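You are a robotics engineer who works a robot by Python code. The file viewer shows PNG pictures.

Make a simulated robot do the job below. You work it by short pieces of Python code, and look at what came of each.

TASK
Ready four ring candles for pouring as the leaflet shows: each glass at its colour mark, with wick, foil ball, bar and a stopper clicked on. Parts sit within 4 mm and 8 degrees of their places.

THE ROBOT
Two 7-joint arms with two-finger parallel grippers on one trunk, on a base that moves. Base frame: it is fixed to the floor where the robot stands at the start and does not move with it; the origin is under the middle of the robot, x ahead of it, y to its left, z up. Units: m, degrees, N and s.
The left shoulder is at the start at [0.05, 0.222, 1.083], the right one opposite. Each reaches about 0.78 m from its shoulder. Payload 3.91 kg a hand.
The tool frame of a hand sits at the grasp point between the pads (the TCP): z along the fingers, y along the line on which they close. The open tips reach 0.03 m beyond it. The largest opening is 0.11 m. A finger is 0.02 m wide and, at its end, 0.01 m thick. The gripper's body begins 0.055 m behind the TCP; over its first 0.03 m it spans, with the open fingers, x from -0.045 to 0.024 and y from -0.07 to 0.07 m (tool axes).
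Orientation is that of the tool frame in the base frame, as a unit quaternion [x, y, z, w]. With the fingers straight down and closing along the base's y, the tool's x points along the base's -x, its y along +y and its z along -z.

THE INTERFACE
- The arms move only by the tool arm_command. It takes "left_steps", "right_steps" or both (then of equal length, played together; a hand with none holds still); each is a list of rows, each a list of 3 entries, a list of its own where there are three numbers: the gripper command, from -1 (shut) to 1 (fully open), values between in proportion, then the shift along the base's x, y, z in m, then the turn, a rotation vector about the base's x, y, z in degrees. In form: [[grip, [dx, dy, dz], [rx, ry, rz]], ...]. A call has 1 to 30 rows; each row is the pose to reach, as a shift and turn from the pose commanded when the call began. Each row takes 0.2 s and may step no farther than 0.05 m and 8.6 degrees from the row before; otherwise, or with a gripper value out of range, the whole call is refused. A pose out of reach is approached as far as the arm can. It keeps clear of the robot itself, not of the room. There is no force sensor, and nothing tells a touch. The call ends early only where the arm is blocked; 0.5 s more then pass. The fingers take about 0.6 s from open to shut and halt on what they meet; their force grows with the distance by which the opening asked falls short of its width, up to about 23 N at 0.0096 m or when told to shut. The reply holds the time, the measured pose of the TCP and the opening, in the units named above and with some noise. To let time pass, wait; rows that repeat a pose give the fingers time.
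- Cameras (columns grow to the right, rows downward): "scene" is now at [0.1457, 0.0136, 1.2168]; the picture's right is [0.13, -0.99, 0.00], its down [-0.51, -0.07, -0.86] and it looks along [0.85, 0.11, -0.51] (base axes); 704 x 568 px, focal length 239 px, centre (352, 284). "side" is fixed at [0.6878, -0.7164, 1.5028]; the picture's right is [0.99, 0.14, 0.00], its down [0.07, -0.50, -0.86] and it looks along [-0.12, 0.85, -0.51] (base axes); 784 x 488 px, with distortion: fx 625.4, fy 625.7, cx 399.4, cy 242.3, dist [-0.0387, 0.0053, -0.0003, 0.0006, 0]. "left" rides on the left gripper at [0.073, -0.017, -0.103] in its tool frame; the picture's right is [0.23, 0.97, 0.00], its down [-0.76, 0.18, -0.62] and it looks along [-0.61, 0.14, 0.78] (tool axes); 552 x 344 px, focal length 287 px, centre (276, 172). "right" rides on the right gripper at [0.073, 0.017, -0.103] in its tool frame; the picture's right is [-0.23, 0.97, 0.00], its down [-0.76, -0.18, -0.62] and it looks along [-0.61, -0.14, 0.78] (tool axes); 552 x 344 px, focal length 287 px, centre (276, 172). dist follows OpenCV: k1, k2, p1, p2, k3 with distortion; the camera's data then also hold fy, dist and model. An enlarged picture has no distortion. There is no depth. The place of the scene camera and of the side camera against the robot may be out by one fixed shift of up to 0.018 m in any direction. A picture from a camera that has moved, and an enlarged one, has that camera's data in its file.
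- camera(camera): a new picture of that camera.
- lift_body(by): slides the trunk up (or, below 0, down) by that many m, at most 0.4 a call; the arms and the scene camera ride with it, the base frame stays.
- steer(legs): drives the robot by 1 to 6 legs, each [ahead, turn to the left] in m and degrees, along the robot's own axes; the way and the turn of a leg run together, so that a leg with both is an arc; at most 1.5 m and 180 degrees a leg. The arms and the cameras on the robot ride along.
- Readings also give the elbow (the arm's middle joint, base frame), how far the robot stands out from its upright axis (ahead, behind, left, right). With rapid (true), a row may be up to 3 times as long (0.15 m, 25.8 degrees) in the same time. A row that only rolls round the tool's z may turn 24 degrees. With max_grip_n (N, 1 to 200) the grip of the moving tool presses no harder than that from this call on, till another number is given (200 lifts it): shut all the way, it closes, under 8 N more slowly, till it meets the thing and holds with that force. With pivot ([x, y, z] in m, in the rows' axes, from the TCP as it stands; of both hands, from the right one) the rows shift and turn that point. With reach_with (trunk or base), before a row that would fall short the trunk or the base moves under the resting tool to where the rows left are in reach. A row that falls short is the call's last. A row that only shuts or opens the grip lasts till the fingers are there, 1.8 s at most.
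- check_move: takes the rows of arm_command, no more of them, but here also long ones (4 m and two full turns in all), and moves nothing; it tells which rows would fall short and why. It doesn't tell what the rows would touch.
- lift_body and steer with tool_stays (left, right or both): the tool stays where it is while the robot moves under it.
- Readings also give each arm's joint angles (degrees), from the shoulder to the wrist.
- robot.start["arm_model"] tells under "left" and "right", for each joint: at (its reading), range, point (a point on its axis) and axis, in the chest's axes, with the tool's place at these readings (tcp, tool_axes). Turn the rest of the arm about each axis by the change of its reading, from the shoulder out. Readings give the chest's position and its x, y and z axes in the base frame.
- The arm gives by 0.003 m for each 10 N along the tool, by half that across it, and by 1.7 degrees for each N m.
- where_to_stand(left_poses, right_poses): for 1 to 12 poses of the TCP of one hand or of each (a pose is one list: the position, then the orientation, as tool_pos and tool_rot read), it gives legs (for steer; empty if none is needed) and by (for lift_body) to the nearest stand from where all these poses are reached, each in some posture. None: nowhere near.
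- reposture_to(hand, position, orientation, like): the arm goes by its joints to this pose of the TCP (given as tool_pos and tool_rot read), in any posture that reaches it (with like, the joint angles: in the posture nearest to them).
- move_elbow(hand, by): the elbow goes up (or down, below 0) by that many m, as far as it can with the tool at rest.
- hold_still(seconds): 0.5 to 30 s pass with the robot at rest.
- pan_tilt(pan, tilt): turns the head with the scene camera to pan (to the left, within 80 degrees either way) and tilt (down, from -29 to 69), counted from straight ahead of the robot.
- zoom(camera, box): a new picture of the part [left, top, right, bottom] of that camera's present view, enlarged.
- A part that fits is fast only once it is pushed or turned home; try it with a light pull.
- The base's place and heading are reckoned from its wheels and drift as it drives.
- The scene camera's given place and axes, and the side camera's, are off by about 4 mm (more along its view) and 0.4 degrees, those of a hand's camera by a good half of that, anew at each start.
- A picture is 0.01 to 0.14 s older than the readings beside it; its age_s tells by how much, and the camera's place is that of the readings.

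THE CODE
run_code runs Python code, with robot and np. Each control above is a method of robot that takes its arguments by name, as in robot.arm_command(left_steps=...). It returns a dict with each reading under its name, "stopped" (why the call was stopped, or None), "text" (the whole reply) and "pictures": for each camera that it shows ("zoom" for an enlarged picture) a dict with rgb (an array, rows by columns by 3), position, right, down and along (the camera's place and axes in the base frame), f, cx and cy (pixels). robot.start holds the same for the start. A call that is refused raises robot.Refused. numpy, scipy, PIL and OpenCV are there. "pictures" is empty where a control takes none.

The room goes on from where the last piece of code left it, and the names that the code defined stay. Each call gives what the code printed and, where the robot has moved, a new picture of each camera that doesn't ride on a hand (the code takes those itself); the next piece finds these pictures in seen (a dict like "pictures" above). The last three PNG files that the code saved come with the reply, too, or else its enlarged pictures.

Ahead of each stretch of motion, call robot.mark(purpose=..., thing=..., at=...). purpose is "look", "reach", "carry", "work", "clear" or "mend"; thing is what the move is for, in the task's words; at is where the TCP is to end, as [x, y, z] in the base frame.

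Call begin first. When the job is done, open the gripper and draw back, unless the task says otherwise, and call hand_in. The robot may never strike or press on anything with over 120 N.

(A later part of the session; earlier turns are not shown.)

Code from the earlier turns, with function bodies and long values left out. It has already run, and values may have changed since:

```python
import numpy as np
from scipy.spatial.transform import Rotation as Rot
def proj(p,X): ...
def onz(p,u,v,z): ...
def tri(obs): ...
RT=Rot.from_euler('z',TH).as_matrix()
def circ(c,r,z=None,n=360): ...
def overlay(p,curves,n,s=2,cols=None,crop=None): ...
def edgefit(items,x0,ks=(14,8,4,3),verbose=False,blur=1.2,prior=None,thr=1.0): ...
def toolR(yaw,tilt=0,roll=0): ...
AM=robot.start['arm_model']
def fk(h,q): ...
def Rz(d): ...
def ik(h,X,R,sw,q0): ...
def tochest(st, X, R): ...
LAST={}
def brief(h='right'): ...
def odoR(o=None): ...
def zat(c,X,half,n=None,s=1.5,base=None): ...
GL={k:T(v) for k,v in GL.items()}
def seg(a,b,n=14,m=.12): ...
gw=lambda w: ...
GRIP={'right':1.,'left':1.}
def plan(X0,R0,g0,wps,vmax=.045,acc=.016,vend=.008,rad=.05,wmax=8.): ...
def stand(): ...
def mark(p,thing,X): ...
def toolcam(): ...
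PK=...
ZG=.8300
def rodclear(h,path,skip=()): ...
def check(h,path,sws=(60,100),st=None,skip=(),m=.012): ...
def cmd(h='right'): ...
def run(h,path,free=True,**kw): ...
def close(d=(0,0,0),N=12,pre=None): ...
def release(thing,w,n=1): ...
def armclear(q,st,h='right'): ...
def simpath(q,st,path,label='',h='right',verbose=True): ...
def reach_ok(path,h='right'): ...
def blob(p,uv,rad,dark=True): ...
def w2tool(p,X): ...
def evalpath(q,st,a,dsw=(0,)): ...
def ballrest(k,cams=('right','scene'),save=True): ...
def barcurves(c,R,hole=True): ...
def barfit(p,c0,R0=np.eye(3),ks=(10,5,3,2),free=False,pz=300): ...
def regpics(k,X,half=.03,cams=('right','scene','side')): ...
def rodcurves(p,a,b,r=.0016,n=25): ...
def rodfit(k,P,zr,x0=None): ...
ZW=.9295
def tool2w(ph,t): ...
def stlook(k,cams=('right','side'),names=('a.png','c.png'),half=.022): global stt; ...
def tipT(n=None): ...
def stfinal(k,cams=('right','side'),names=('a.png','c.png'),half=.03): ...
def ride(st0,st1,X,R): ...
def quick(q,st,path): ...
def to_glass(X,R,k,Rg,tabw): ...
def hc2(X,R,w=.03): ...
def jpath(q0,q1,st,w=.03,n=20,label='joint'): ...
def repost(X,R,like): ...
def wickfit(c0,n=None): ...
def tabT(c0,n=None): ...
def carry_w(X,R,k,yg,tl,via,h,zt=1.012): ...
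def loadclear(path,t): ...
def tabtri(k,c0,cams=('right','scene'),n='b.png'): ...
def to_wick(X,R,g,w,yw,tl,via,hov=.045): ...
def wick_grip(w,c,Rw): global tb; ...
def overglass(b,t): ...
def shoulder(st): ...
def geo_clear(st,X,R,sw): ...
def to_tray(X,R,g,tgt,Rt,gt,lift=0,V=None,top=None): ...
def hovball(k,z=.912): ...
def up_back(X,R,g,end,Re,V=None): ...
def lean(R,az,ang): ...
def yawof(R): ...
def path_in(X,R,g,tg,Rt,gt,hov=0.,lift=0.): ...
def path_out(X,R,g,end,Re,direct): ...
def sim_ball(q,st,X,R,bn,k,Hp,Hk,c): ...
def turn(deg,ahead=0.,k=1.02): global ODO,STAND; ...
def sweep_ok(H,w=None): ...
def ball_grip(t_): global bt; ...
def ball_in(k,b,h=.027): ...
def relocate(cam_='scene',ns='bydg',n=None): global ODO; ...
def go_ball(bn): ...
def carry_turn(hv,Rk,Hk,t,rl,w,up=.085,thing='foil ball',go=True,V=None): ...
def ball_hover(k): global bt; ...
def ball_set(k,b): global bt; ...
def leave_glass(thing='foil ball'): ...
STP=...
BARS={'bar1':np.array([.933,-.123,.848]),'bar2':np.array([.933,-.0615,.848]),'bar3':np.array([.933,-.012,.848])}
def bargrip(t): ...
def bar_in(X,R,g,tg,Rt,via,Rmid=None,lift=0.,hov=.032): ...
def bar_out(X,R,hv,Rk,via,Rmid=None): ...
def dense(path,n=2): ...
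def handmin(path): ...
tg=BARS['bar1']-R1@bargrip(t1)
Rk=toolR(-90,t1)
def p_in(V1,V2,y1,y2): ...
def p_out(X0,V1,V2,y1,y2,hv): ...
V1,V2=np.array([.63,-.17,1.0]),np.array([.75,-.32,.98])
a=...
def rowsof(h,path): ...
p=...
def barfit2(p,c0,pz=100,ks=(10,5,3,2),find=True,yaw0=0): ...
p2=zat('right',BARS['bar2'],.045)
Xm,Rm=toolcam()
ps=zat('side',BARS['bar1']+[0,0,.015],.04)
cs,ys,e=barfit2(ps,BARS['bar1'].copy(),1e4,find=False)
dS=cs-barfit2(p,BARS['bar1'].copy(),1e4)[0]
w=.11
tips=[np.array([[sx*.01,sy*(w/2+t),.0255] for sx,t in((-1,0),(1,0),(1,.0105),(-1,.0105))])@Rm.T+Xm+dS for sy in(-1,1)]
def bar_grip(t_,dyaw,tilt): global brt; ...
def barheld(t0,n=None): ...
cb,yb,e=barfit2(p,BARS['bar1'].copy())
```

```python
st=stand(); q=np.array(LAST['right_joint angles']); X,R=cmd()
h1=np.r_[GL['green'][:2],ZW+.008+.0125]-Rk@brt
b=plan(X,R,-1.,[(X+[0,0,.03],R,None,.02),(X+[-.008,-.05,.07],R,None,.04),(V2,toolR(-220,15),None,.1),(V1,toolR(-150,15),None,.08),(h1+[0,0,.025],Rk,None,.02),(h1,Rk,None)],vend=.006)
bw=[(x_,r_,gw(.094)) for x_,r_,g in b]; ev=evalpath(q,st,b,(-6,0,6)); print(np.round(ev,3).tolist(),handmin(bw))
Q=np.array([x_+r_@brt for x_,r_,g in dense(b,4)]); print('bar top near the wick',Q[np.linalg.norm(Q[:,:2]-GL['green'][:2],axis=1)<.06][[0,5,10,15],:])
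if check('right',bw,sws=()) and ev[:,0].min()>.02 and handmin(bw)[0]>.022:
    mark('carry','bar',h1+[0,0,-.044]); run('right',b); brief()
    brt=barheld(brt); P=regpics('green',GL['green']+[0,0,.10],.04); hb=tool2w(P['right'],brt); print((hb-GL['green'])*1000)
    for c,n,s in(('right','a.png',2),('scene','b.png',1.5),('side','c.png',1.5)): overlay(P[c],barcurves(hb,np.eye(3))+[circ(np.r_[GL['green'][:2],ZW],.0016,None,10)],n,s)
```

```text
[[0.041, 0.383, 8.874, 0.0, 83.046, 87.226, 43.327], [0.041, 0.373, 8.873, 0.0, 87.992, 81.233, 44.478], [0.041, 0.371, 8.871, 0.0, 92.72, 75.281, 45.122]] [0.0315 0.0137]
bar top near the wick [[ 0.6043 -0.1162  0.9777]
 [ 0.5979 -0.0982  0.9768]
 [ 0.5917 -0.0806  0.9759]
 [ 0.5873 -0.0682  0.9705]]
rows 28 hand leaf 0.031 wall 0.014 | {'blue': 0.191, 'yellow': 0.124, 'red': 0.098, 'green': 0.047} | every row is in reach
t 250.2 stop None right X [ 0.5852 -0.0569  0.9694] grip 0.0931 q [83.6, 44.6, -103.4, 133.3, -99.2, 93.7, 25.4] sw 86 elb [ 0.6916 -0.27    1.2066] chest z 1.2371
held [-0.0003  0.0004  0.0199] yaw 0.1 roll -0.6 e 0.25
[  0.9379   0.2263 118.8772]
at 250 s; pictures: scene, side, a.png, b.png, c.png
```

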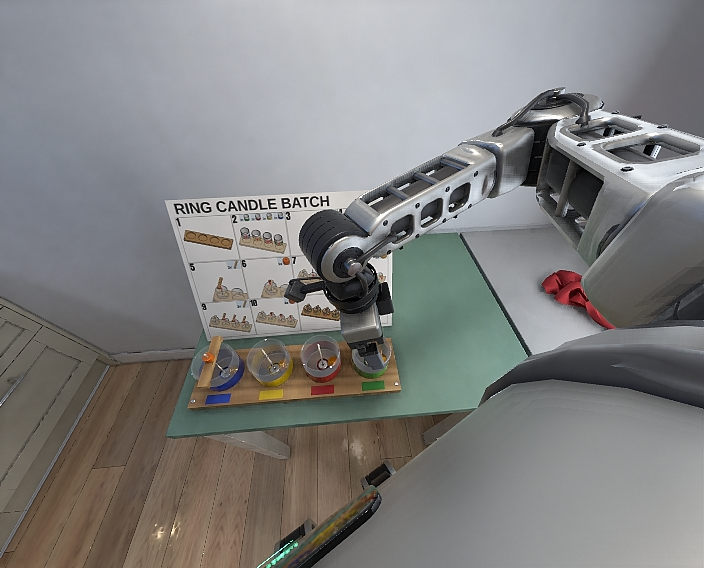

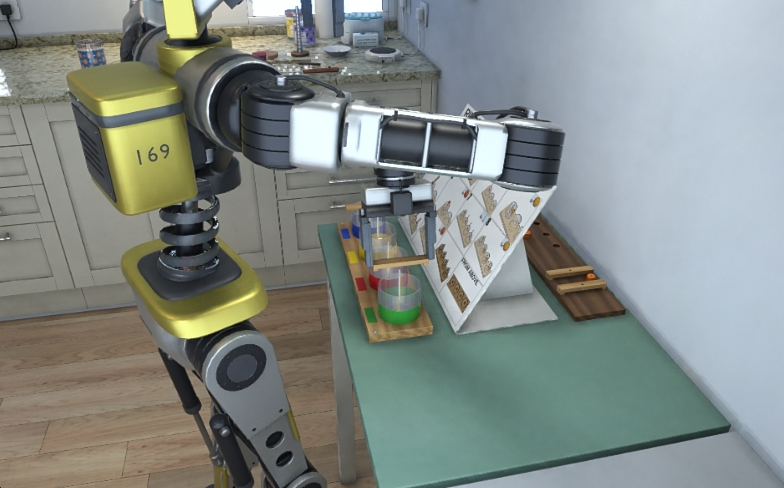

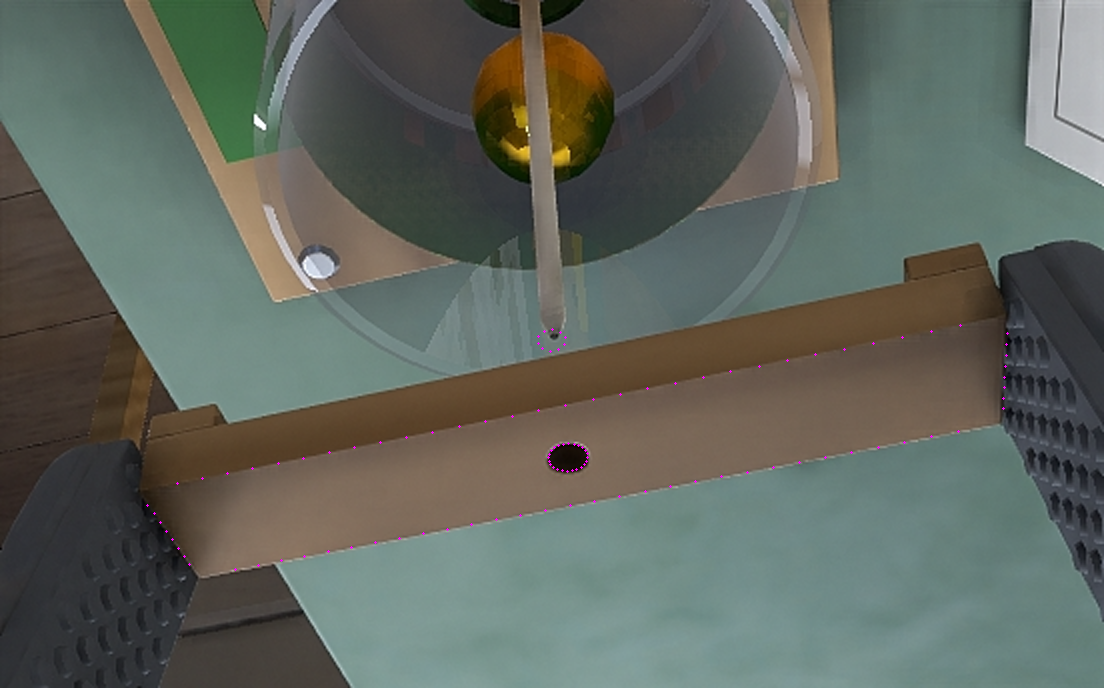

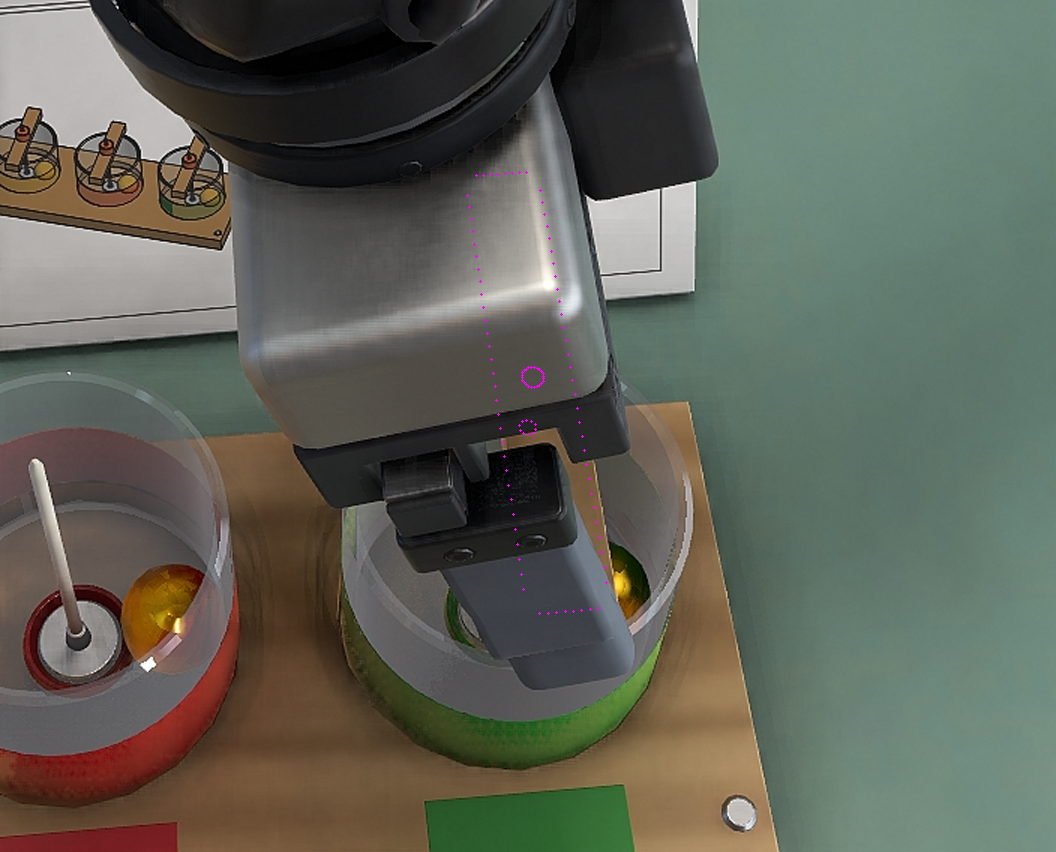

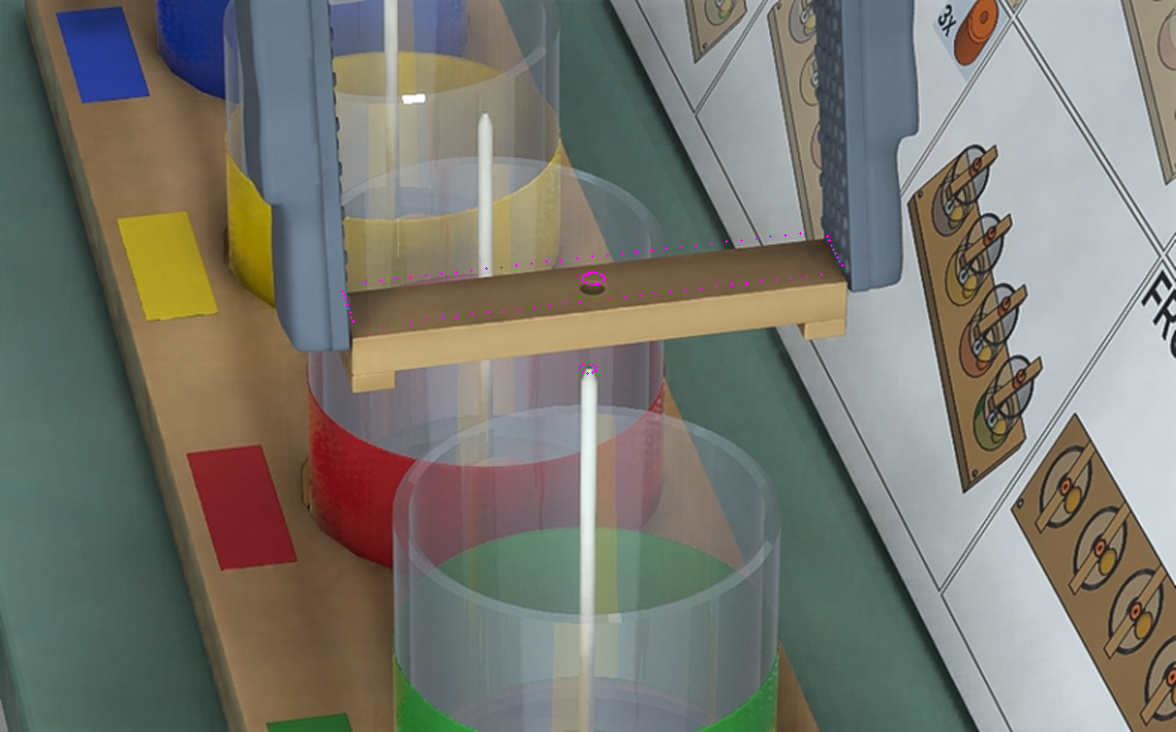

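```python
def hole2(k,h0,cams=('right','side'),half=.03):
    P=regpics(k,h0-[0,0,.008],half,cams); ob=[]
    for c in cams:
        u,ar=blob(P[c],proj(P[c],h0)[0],.0052*P[c]['f']/np.linalg.norm(h0-P[c]['position'])); ob.append((P[c],*u))
    X_,r=tri(ob); print('hole',(X_-GL[k])*1000,r*1000); return X_,P
hb2,P=hole2('green',hb-[0,.001,.001])
xr,e,pt=rodfit('green',P,{'right':(.89,.925),'side':(.89,.925)}); print('wick tip',(pt(xr,ZW)-GL['green'])*1000,e)
for c,n,s in(('right','a.png',2),('side','c.png',1.5)): overlay(P[c],barcurves(hb2,np.eye(3))+rodcurves(P[c],pt(xr,.89),pt(xr,ZW)),n,s)
print(w2tool(P['right'],hb2))
```

```text
hole [  0.4448  -1.3754 117.4138] [0.2077 0.2077]
wick tip [-0.3185 -4.1653 99.4101] 0.3001270755913067
[-0.0014 -0.0001  0.0217]
at 250 s; pictures: a.png, c.png
```

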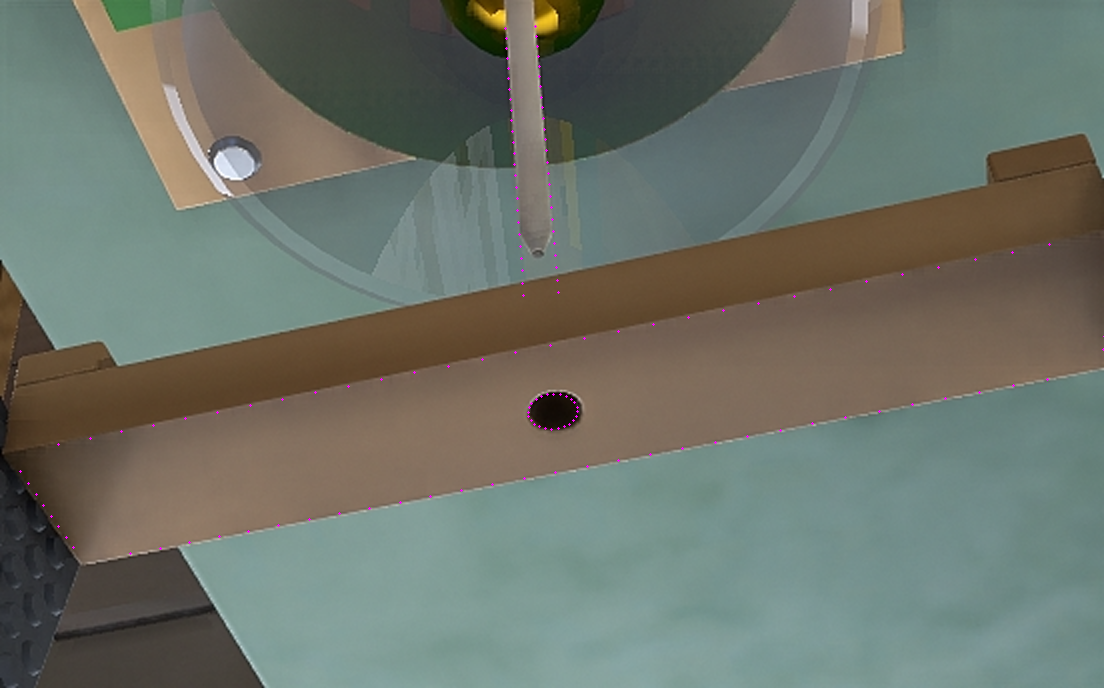

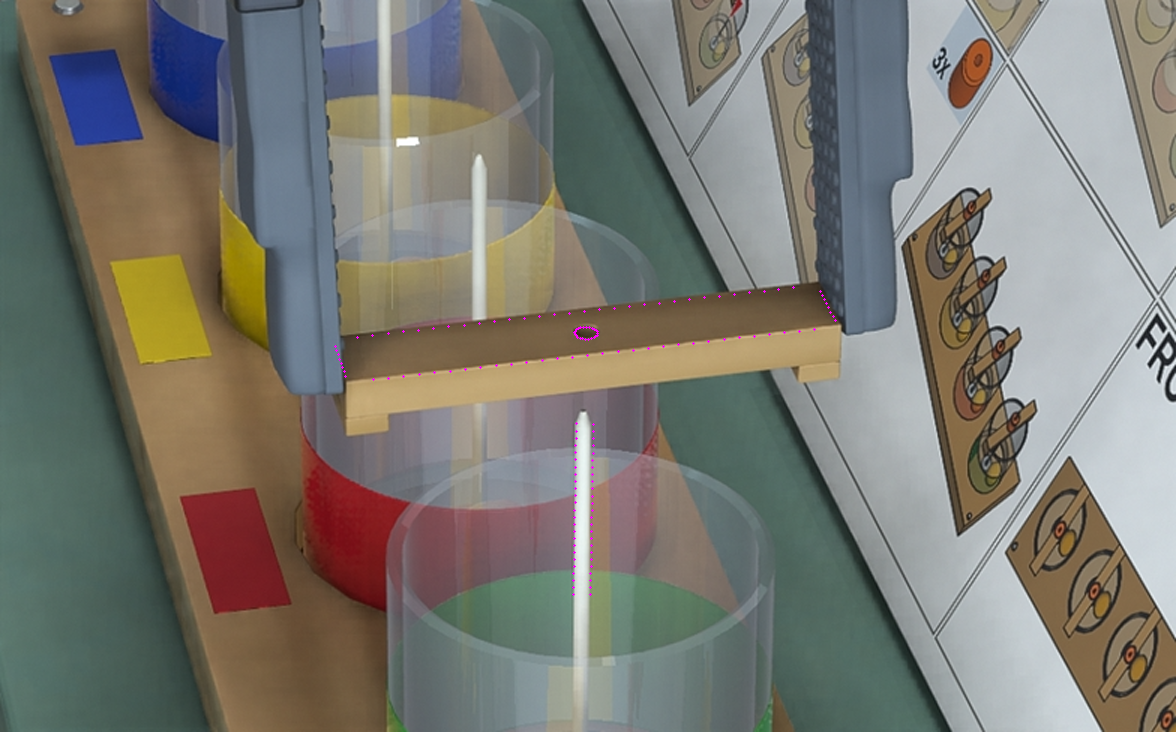

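```python
tp,r=tri([(P['right'],538/2,252/2),(P['side'],583/1.5,411/1.5)]); print((tp-GL['green'])*1000,r*1000)
print('hole - tip',(hb2-tp)*1000)
```

```text
[ 0.4492  0.6027 99.1824] [0.0424 0.0424]
hole - tip [-0.0043 -1.9781 18.2314]
at 250 s; pictures: none, as the robot has not moved
```

```python
def slide(d,dz,first=.004):
    X,R=cmd(); d=np.array([d[0],d[1],0.]); g=GRIP['right']
    a=[(X+d*.7+[0,0,-.001],R,g),(X+d+[0,0,-first],R,g)]; n=max(2,int(np.ceil((-dz-first)/.006)))
    a+=[(X+d+[0,0,-first+(dz+first)*s],R,g) for s in (lambda t:.5*t+.5*(3*t*t-2*t**3))(np.linspace(0,1,n+1)[1:])]
    if reach_ok(a): ok=run('right',a,free=False); brief(); return ok
def barnow(k,zt,cams=('right','side'),half=.04):
    P=regpics(k,np.r_[GL[k][:2],zt],half,cams); c0=np.r_[GL[k][:2],zt]; mkR=lambda x:Rot.from_rotvec(x[3:]).as_matrix()
    x,e=edgefit([(P[c],lambda x:barcurves(x[:3],mkR(x),False)) for c in cams],np.r_[c0,0,0,0],ks=(14,7,3,2),prior=lambda x:x[3:]*[200,20,20])
    print('bar',(x[:3]-GL[k])*1000,np.degrees(x[3:]),e)
    for c,n in zip(cams,('a.png','c.png','b.png')): overlay(P[c],barcurves(x[:3],mkR(x)),n,2 if c=='right' else 1.5)
    return x
slide([-.0002,.0018],-.036)
xb=barnow('green',ZG+.0814)
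```

```text
t 252.3 stop None right X [ 0.5848 -0.0547  0.9335] grip 0.0931 q [79.2, 43.4, -106.4, 130.2, -105.4, 90.8, 25.0] sw 86 elb [ 0.6873 -0.2656  1.1885] chest z 1.2371
bar [ 0.7499  0.5252 82.5426] [ 0.0181 -0.0076  0.0575] 0.5032530934070247
at 252 s; pictures: scene, side, a.png, c.png
```

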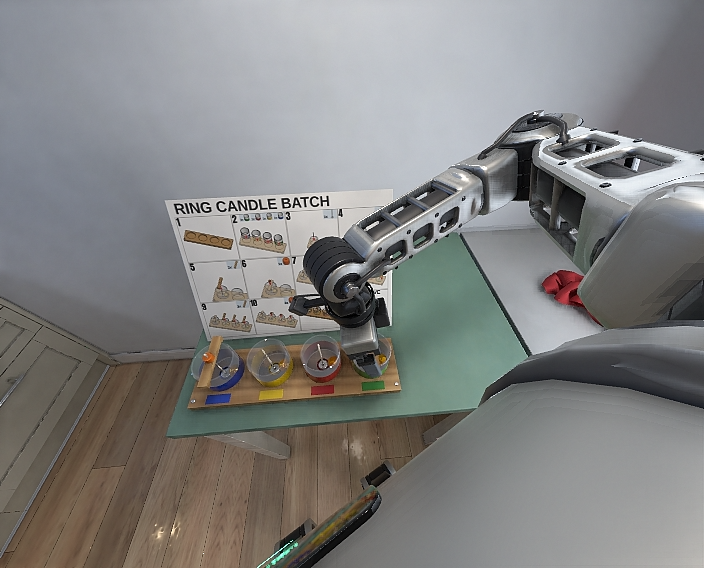

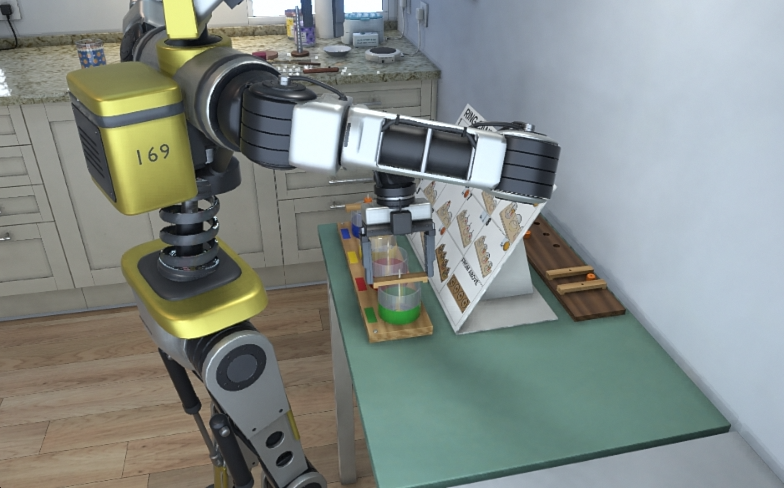

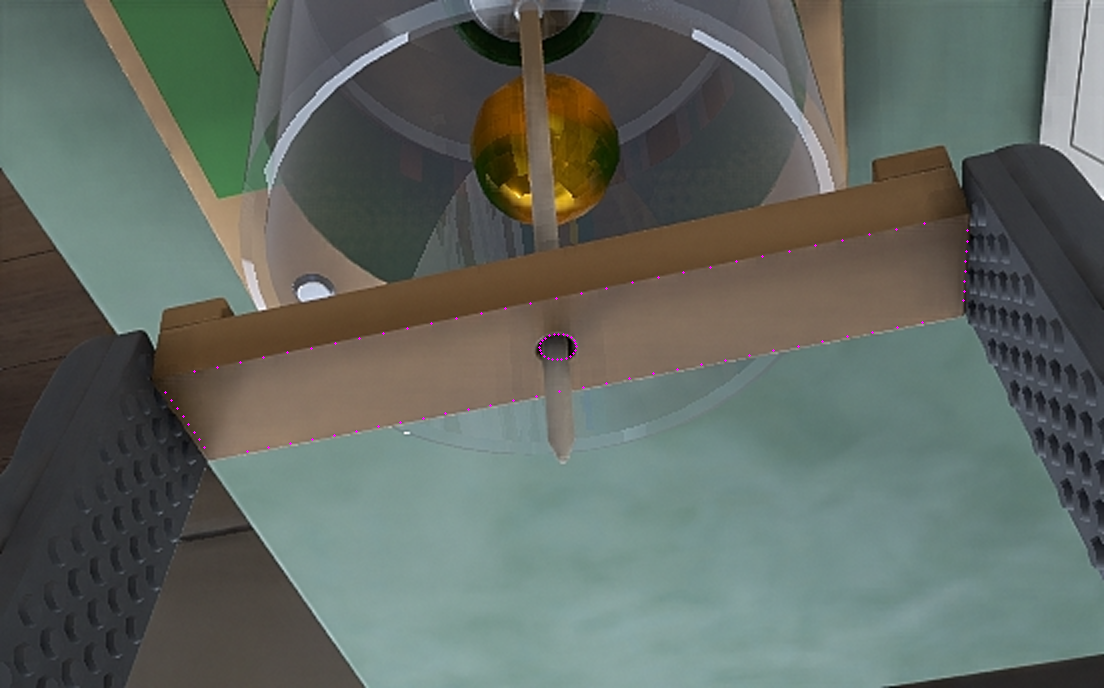

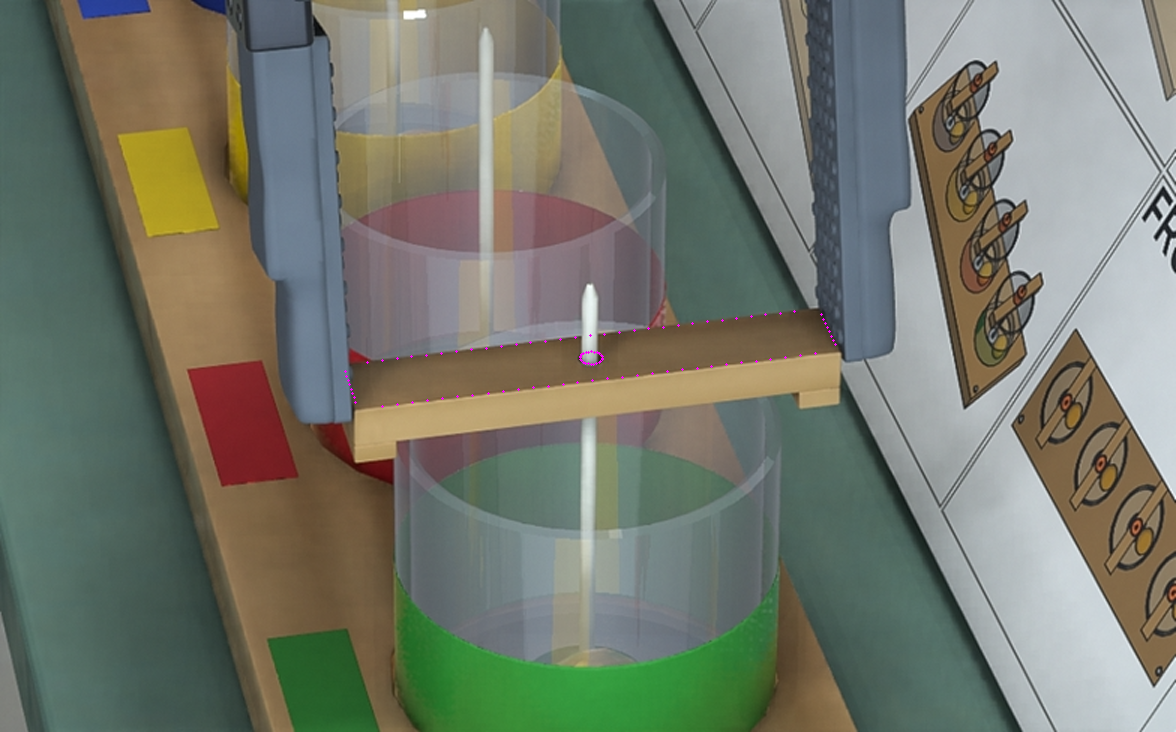

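```python
def bar_set(k,xb,cams=('right','side')):
    d=GL[k]+[0,0,.0762]-xb[:3]; X,R=cmd(); g=GRIP['right']
    run('right',[(X+d*[.9,.6,.3],R,g),(X+d*[.9,.6,.7],R,g),(X+d*[.9,.6,1],R,g)],free=False); brief()
    x=barnow(k,ZG+.0763,cams); d=(x[:3]-GL[k])*1000
    if np.abs(d[:2]).max()<2 and d[2]<77.6:
        release('bar',.106,2); brief(); return barnow(k,ZG+.0763,cams)
    print('not released')
xb=bar_set('green',xb)
```

```text
t 253.0 stop None right X [ 0.5849 -0.056   0.9277] grip 0.0932 q [78.4, 43.2, -107.0, 129.8, -106.4, 90.3, 25.1] sw 86 elb [ 0.6909 -0.2665  1.1845] chest z 1.2371
bar [-0.0203  0.05   76.7106] [ 0.1174 -0.003   0.0222] 0.5772598541496567
t 253.8 stop None right X [ 0.5836 -0.0556  0.9274] grip 0.1064 q [78.3, 43.1, -107.1, 129.7, -106.6, 90.3, 25.2] sw 86 elb [ 0.6913 -0.2636  1.1826] chest z 1.2371
bar [ 0.2814 -0.1455 76.3015] [ 0.0602 -0.1019 -0.0305] 0.5127478248743177
at 254 s; pictures: scene, side, a.png, c.png
```

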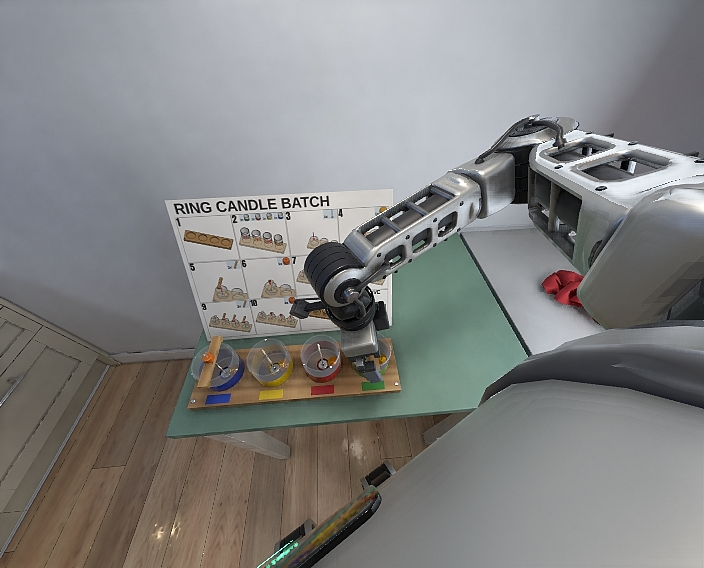

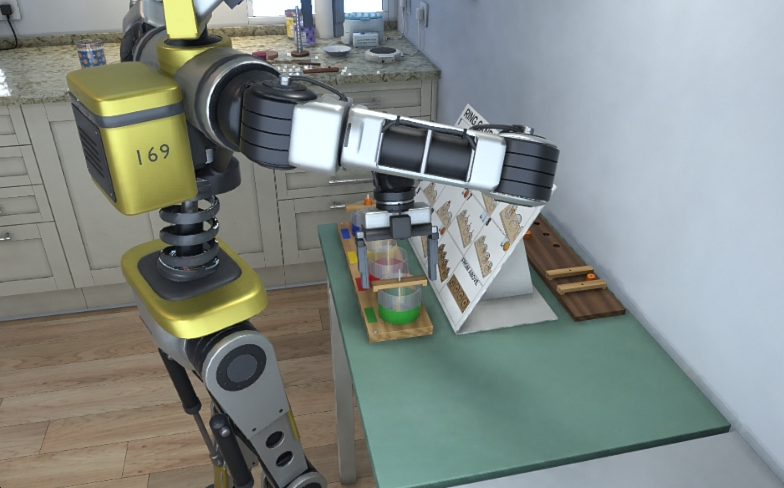

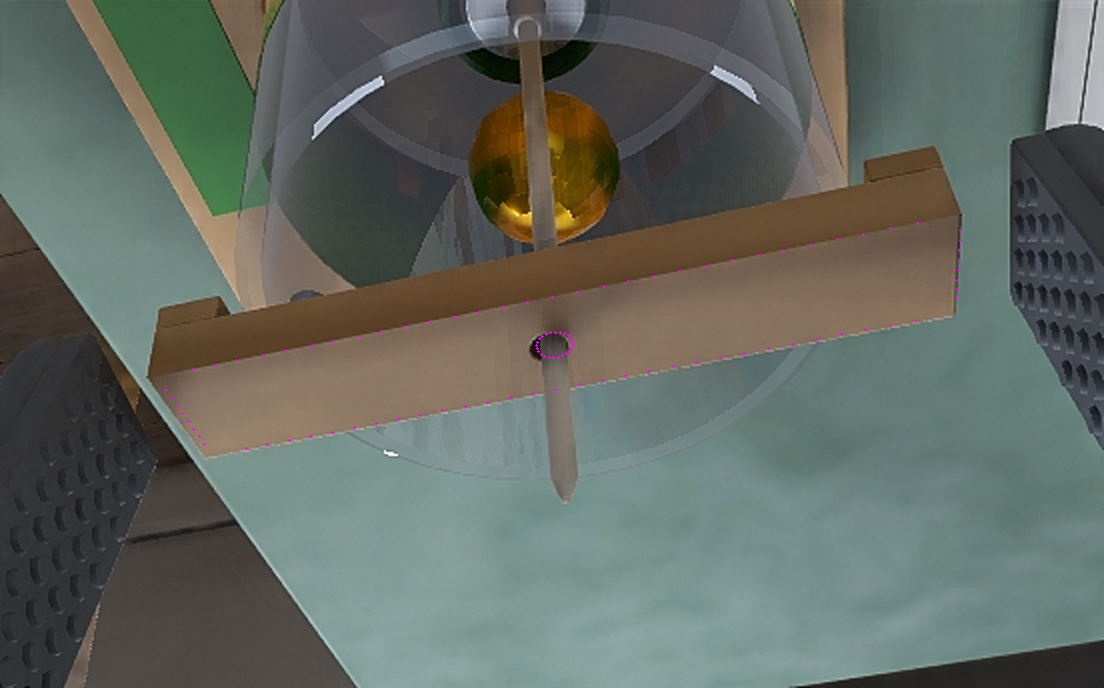

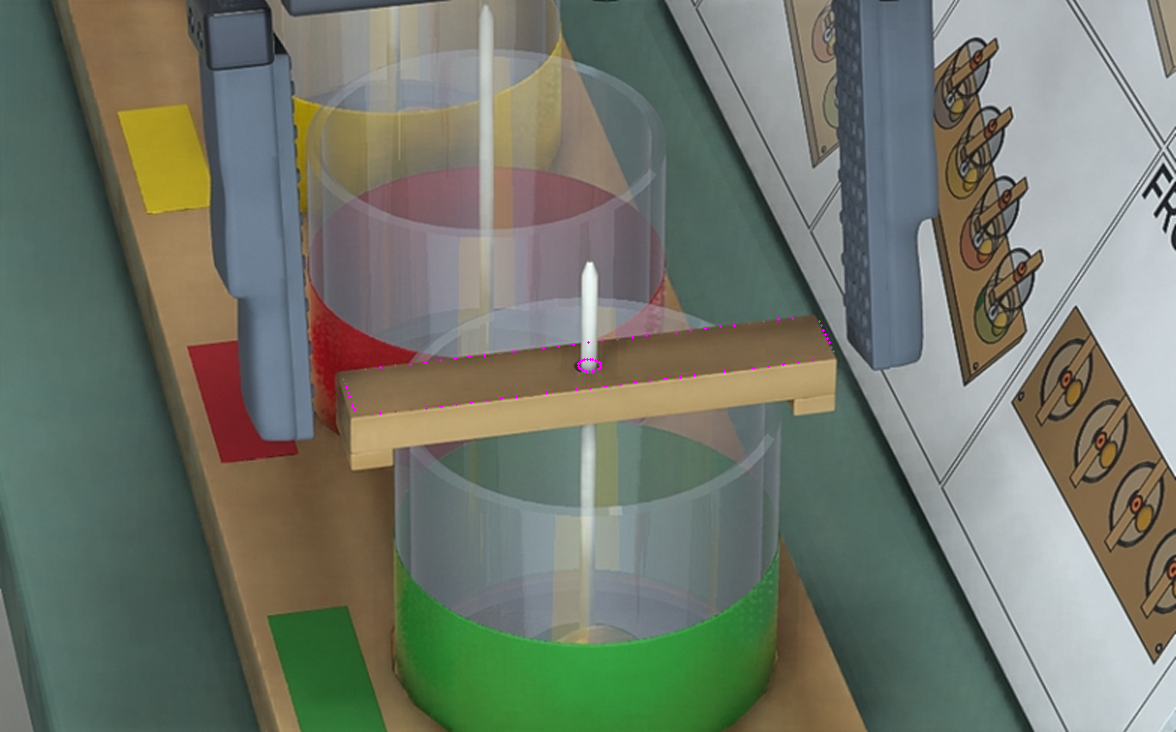

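```python
BL=.094; barnow('green',ZG+.0763)
st=stand(); q=np.array(LAST['right_joint angles']); X,R=cmd(); g0=GRIP['right']
BARS['bar2']=np.array([.9352,-.0635,.848])
res=[]
for t2 in(-28,-32):
  R2=toolR(-90,t2); tg=BARS['bar2']-R2@bargrip(t2); h2=np.r_[GL['red'][:2],ZW+.008+.0125]-R2@bargrip(t2)
  for V1 in([.63,-.17,1.0],[.645,-.19,1.01]):
    for V2 in([.75,-.26,.98],[.77,-.23,.97]):
        a=plan(X,R,g0,[(X+[0,0,.055],R,g0,.02),(np.array(V1),toolR(-90,8),None,.08),(np.array(V2),toolR(-90,-10),None,.1),(tg+[-.005,-.06,.07],R2,1.,.05),(tg+[0,0,.032],R2,1.)],vend=.006)
        r1=quick(q,st,a+plan(a[-1][0],R2,1.,[(tg,R2,None)]))
        for V3,t3 in(([.64,-.10,1.02],-15),([.645,-.13,1.02],-10),([.63,-.13,1.02],0)):
            b=plan(tg,R2,gw(.094),[(tg+[0,0,.03],R2,None,.02),(tg+[-.008,-.07,.07],R2,None,.04),(np.array(V2)+[0,0,.01],toolR(-90,-20),None,.1),(np.array(V3),toolR(-90,t3),None,.08),(h2+[0,0,.025],toolR(-90,t2+8),None,.02),(h2,R2,None)],vend=.006)
            r2=quick(r1[0],st,b+plan(h2,R2,gw(.094),[(h2+[0,0,-.044],R2,None)]))
            res.append((round(handmin(a)[0],3),round(handmin(b)[0],3),round(min(r1[1],r2[1]),3),round(r1[3],1),round(r2[3],1),len(a),len(b),t2,V1,V2,V3,t3,np.round(r2[0])))
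for r in sorted(res,key=lambda r:-min(r[0],r[1],.03)-r[4]*.002)[:10]: print([float(x) if isinstance(x,np.floating) else x for x in r])
```

```text
bar [-0.6985 -0.1509 76.3052] [ 0.0915 -0.0798 -0.0238] 0.4784322346078268
[0.015, 0.021, 0.03, 3.7, 2.7, 16, 18, -32, [0.63, -0.17, 1.0], [0.75, -0.26, 0.98], [0.64, -0.1, 1.02], -15, array([  69.,   58., -105.,  135., -135.,   46.,   24.])]
[0.015, 0.021, 0.03, 4.2, 2.7, 16, 18, -32, [0.645, -0.19, 1.01], [0.75, -0.26, 0.98], [0.64, -0.1, 1.02], -15, array([  69.,   58., -105.,  135., -135.,   45.,   24.])]
[0.015, 0.03, 0.03, 3.7, 2.5, 16, 18, -32, [0.63, -0.17, 1.0], [0.75, -0.26, 0.98], [0.645, -0.13, 1.02], -10, array([  68.,   58., -104.,  135., -135.,   46.,   24.])]
[0.015, 0.03, 0.03, 4.2, 2.5, 16, 18, -32, [0.645, -0.19, 1.01], [0.75, -0.26, 0.98], [0.645, -0.13, 1.02], -10, array([  68.,   58., -105.,  135., -135.,   46.,   24.])]
[0.015, 0.035, 0.03, 3.7, 2.4, 16, 18, -32, [0.63, -0.17, 1.0], [0.75, -0.26, 0.98], [0.63, -0.13, 1.02], 0, array([  66.,   58., -102.,  135., -135.,   47.,   23.])]
[0.015, 0.035, 0.03, 4.2, 2.4, 16, 18, -32, [0.645, -0.19, 1.01], [0.75, -0.26, 0.98], [0.63, -0.13, 1.02], 0, array([  66.,   58., -103.,  135., -135.,   46.,   23.])]
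[0.012, 0.021, 0.022, 3.7, 3.3, 16, 18, -28, [0.63, -0.17, 1.0], [0.75, -0.26, 0.98], [0.64, -0.1, 1.02], -15, array([  70.,   55., -105.,  134., -132.,   51.,   25.])]
[0.012, 0.021, 0.022, 4.2, 3.3, 16, 18, -28, [0.645, -0.19, 1.01], [0.75, -0.26, 0.98], [0.64, -0.1, 1.02], -15, array([  71.,   55., -105.,  134., -132.,   50.,   25.])]
[0.012, 0.03, 0.022, 3.7, 3.1, 16, 18, -28, [0.63, -0.17, 1.0], [0.75, -0.26, 0.98], [0.645, -0.13, 1.02], -10, array([  70.,   55., -104.,  134., -132.,   51.,   24.])]
[0.012, 0.03, 0.022, 4.2, 3.1, 16, 18, -28, [0.645, -0.19, 1.01], [0.75, -0.26, 0.98], [0.645, -0.13, 1.02], -10, array([  70.,   55., -104.,  134., -132.,   51.,   24.])]
at 254 s; pictures: a.png, c.png
```

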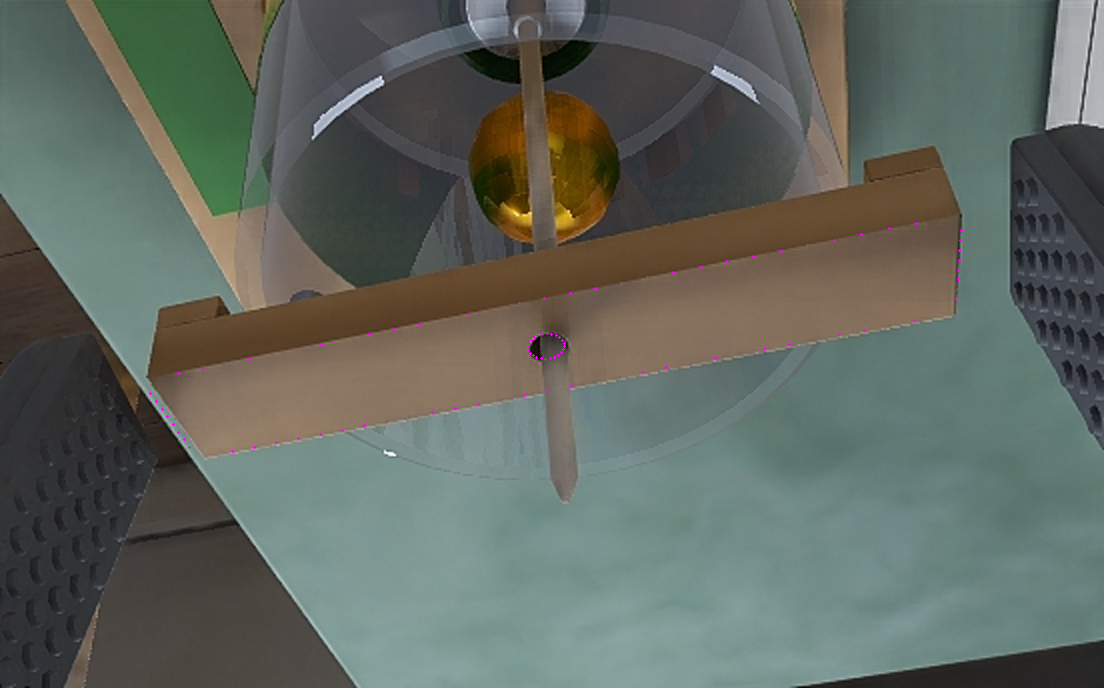

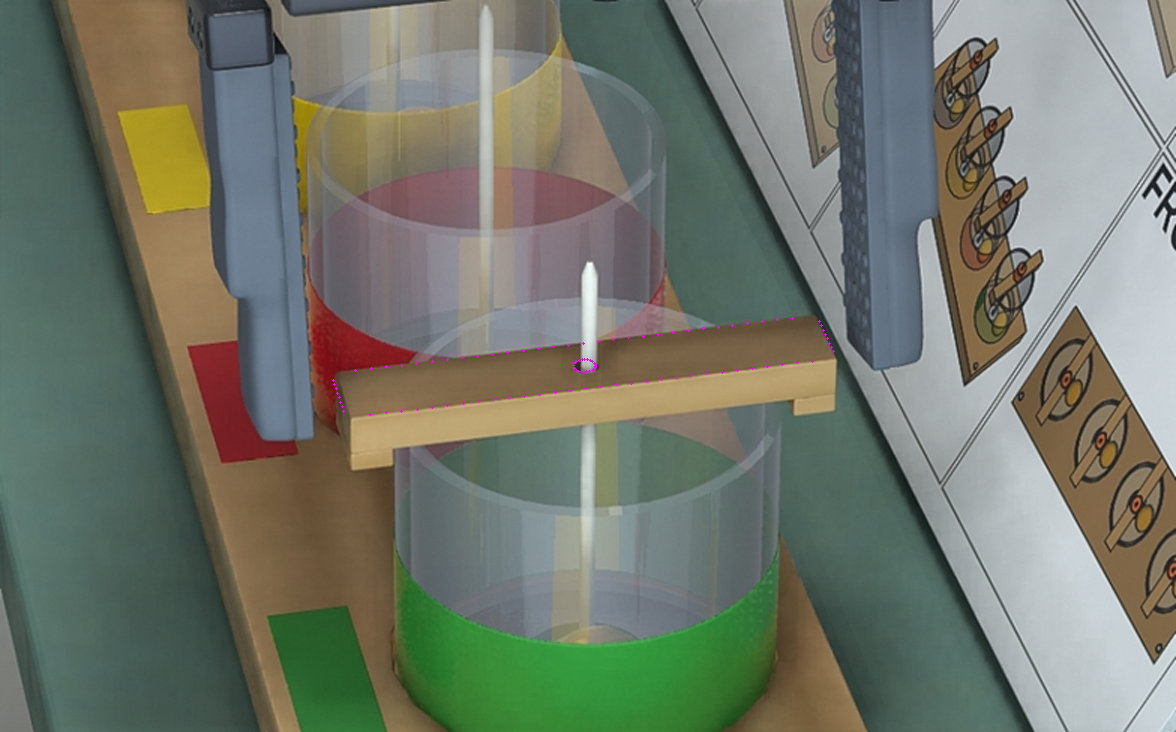

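```python
BL=.093; rg=np.array(AM['right']['range'])
def best_cfg(st_,X_,R_):
    o=[]
    for fam,qi in((1,[80,60,-120,60,-70,58,-60.]),(2,[-40,110,-20,60,-70,58,-60.])):
        qq=np.array(qi); ok=[]
        for sw in range(70,-1,-5):
            q2=ik('right',*tochest(st_,X_,R_),sw,qq)
            if q2 is None: continue
            qq=q2
            if (q2[:6]>rg[:6,0]+2).all() and (q2[:6]<rg[:6,1]-2).all() and (q2[1]<90)==(fam==1): ok.append((sw,geo_clear(st_,X_,R_,sw)[0]))
        if ok: b_=max(ok,key=lambda a:a[1]); g_=[s for s,c_ in ok if c_>.012]; o.append('F%d %3.0f@%d %s'%(fam,b_[1]*1000,b_[0],'%d-%d'%(min(g_),max(g_)) if g_ else '-'))
    return ' '.join(o)
c=stand()[:2]; STP['stx']=np.array([.964,-.0385,.848])
items={'bar3 t0':(BARS['bar3']-toolR(-90)@bargrip(0),toolR(-90)),'bar3 t10':(BARS['bar3']-toolR(-90,10)@bargrip(10),toolR(-90,10)),'bar3 t-40':(BARS['bar3']-toolR(-90,-40)@bargrip(-30),toolR(-90,-40)),
       'stx':(STP['stx']+[0,0,.016],toolR(-12)),'st2':(STP['st2']*[1,1,0]+[0,0,.864],toolR(-90)),'st3':(STP['st3']*[1,1,0]+[0,0,.864],toolR(-90))}
for n,(X_,R_) in items.items():
    print(n)
    for H in((36,44,50,56,62) if n[:3] in('bar','stx') else (70,76,82,88,94)): print('   ',H,best_cfg((c[0],c[1],H,1.238),X_,R_))
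```

```text
bar3 t0
    36 F1  -3@40 -
    44 F1   7@45 -
    50 F1  12@45 45-45
    56 F1  13@50 50-50
    62 
bar3 t10
    36 F1  -9@40 -
    44 F1   5@40 -
    50 F1  10@45 -
    56 F1  12@50 50-50
    62 F1  11@55 -
bar3 t-40
    36 F1  19@70 55-70
    44 F1  22@70 45-70
    50 F1  23@70 40-70
    56 F1  21@70 40-70
    62 
stx
    36 F1  -6@35 -
    44 F1  11@40 -
    50 F1  13@45 45-50
    56 F1  13@55 45-55
    62 F1  13@55 50-55
st2
    70 F1  11@50 -
    76 
    82 
    88 F2  19@15 0-45
    94 F2  18@10 0-40
st3
    70 F1   9@45 -
    76 F1  10@50 -
    82 
    88 
    94 F2  17@20 0-40
at 254 s; pictures: none, as the robot has not moved
```

```python
def other(q):
    q=np.array(q,float); o=q.copy(); o[0]=q[0]-180 if q[0]>100 else q[0]+180; o[1]=180-q[1]; o[2]=(q[2]+360)%360-180; return o
def best_cfg(st_,X_,R_,thr=.012):
    qq=np.array([70,50,-100,60,-70,58,-60.]); ok={1:[],2:[]}
    for sw in range(80,-1,-5):
        q2=ik('right',*tochest(st_,X_,R_),sw,qq)
        if q2 is None: continue
        qq=q2
        for q3 in(q2,other(q2)):
            q3=q3.copy(); q3[0]=(q3[0]+128)%360-128; q3[2]=(q3[2]+180)%360-180
            if (q3[:6]>rg[:6,0]+2).all() and (q3[:6]<rg[:6,1]-2).all(): ok[1 if q3[1]<90 else 2].append((sw,geo_clear(st_,X_,R_,sw)[0],q3))
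    o=[]
    for f in ok:
        if ok[f]:
            b_=max(ok[f],key=lambda a:a[1]); g_=[s for s,c_,_ in ok[f] if c_>thr]; o.append('F%d %3.0f@%d %s %s'%(f,b_[1]*1000,b_[0],'%d-%d'%(min(g_),max(g_)) if g_ else '-',np.round(b_[2][:3])))
    return ' | '.join(o)
print(fk('right',q)[0],fk('right',other(q))[0])
for n,(X_,R_) in items.items():
    print(n)
    for H in((36,44,50,56,62,68,74,80) if n[:3] in('bar','stx') else (70,76,82,88,94)): print('   ',H,best_cfg((c[0],c[1],H,1.238),X_,R_))
```

```text
[ 0.2686 -0.1774 -0.3096] [ 0.2686 -0.1773 -0.3097]
bar3 t0
    36 F1  -3@40 - [  90.   34. -142.]
    44 F1   7@45 - [  93.   50. -140.]
    50 F1  12@45 45-45 [  97.   60. -145.]
    56 F1  13@50 50-50 [  99.   72. -143.]
    62 F1  11@55 - [ 104.   84. -144.] | F2  30@5 5-45 [-63. 125. -18.]
    68 F1  -6@70 - [-58.  79.  29.] | F2  32@5 0-50 [-54. 118. -28.]
    74 F1  33@0 0-20 [134.  66. 138.] | F2  33@0 0-50 [-46. 114. -42.]
    80 F1  34@0 0-5 [154.  71. 118.] | F2  34@0 0-50 [-26. 109. -62.]
bar3 t10
    36 F1  -9@40 - [  87.   29. -141.]
    44 F1   5@40 - [  92.   43. -144.]
    50 F1  10@45 - [  94.   55. -142.]
    56 F1  12@50 50-50 [  95.   67. -139.]
    62 F1  11@55 - [  94.   79. -134.]
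    68 F1   8@60 - [-28.  89.  -8.] | F2  31@5 0-55 [-60. 122. -21.]
    74 F1  31@20 20-30 [146.  73. 144.] | F2  32@5 0-50 [-49. 115. -33.]
    80 F1  33@0 0-15 [142.  69. 130.] | F2  33@0 0-50 [-38. 111. -50.]
bar3 t-40
    36 F1  21@80 55-80 [ 57.  55. -81.]
    44 F1  25@80 45-80 [ 39.  67. -63.]
    50 F1  25@80 40-80 [ 13.  73. -36.]
    56 F1  23@80 40-80 [-19.  72.  -2.]
    62 F1  19@80 50-80 [-42.  67.  21.] | F2  11@40 - [  81.   92. -136.]
    68 F1  14@80 70-80 [-55.  60.  35.] | F2  14@80 80-80 [ 125.  120. -145.]
    74 F1   7@80 - [-61.  53.  43.] | F2   7@80 - [ 119.  127. -137.]
    80 F2   2@0 - [  54.  100. -144.]
stx
    36 F1  -6@35 - [  84.   32. -144.]
    44 F1  11@40 - [  89.   48. -142.]
    50 F1  13@45 45-50 [  91.   60. -139.]
    56 F1  13@55 45-55 [  83.   74. -124.]
    62 F1  13@55 50-55 [  81.   84. -121.]
    68 F1  10@60 - [-63.  84.  27.] | F2  13@55 0-55 [  98.   94. -138.]
    74 F1  13@20 0-20 [164.  79. 125.] | F2  13@55 0-55 [  91.  103. -132.]
    80 F1  13@0 0-0 [157.  77. 114.] | F2  13@50 0-55 [  85.  110. -130.]
st2
    70 F1  11@50 - [  99.   73. -143.]
    76 F1   9@55 - [ 104.   85. -145.] | F2  18@20 5-45 [-59. 116. -10.]
    82 F1  16@40 40-40 [165.  82. 142.] | F2  19@20 0-45 [-43. 109. -26.]
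    88 F1  19@15 0-20 [155.  73. 130.] | F2  19@15 0-45 [-25. 107. -50.]
    94 F1  18@5 0-5 [164.  73. 111.] | F2  18@10 0-40 [ -5. 106. -75.]
st3
    70 F1   9@45 - [  96.   63. -144.]
    76 F1  10@50 - [  97.   75. -142.]
    82 F1   9@55 - [ 100.   86. -140.] | F2  17@25 5-45 [-57. 111.  -8.]
    88 F1  16@35 35-35 [162.  81. 141.] | F2  17@25 0-45 [-35. 104. -31.]
    94 F1  17@15 0-15 [161.  75. 124.] | F2  17@20 0-40 [ -8. 103. -62.]
at 254 s; pictures: none, as the robot has not moved
```

```python
t2=-30; R2=toolR(-90,t2); tg=BARS['bar2']-R2@bargrip(t2); res=[]
for V1 in([.635,-.14,1.0],[.65,-.16,1.01],[.645,-.14,1.02]):
  for V2 in([.72,-.27,.99],[.74,-.29,.98]):
    for V3 in([.88,-.21,.95],[.90,-.19,.94]):
      for ta,tb_ in((15,0),(10,-10)):
        a=plan(X,R,g0,[(X+[0,0,.055],R,g0,.02),(np.array(V1),toolR(-90,ta),None,.06),(np.array(V2),toolR(-90,tb_),None,.1),(np.array(V3),toolR(-90,-28),1.,.08),(tg+[0,-.012,.055],R2,1.,.03),(tg+[0,0,.032],R2,1.)],vend=.006)
        r1=quick(q,st,a+plan(a[-1][0],R2,1.,[(tg,R2,None)])); res.append((round(handmin(a)[0],3),round(r1[1],3),round(r1[3],1),len(a),V1,V2,V3,ta,tb_,a))
res.sort(key=lambda r:-min(r[0],.03)-r[2]*.002)
for r in res[:6]: print([float(x) if isinstance(x,np.floating) else x for x in r[:-1]])
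a=res[0][-1]; print(np.round(evalpath(q,st,a,(-6,0,6)),3).tolist(),rodclear('right',dense(a,3))); check('right',a,sws=())
```

```text
[0.039, 0.025, 8.5, 17, [0.645, -0.14, 1.02], [0.74, -0.29, 0.98], [0.88, -0.21, 0.95], 15, 0]
[0.03, 0.025, 8.4, 17, [0.645, -0.14, 1.02], [0.72, -0.27, 0.99], [0.88, -0.21, 0.95], 15, 0]
[0.03, 0.026, 8.4, 17, [0.645, -0.14, 1.02], [0.74, -0.29, 0.98], [0.9, -0.19, 0.94], 15, 0]
[0.038, 0.025, 7.9, 17, [0.635, -0.14, 1.0], [0.74, -0.29, 0.98], [0.88, -0.21, 0.95], 15, 0]
[0.039, 0.025, 7.9, 17, [0.65, -0.16, 1.01], [0.74, -0.29, 0.98], [0.88, -0.21, 0.95], 15, 0]
[0.03, 0.026, 7.9, 17, [0.65, -0.16, 1.01], [0.74, -0.29, 0.98], [0.9, -0.19, 0.94], 15, 0]
[[0.032, 0.593, 8.5, 0.0, 68.831, 77.434, 42.175], [0.033, 0.564, 8.499, 0.0, 75.286, 74.287, 42.735], [0.032, 0.554, 8.497, 0.0, 82.264, 70.779, 42.962]] {'blue': np.float64(0.176), 'yellow': np.float64(0.102), 'red': np.float64(0.078), 'green': np.float64(0.05)}
rows 17 hand leaf 0.040 wall 0.015 | {'blue': 0.176, 'yellow': 0.102, 'red': 0.078, 'green': 0.05} | every row is in reach
at 254 s; pictures: scene, side
```

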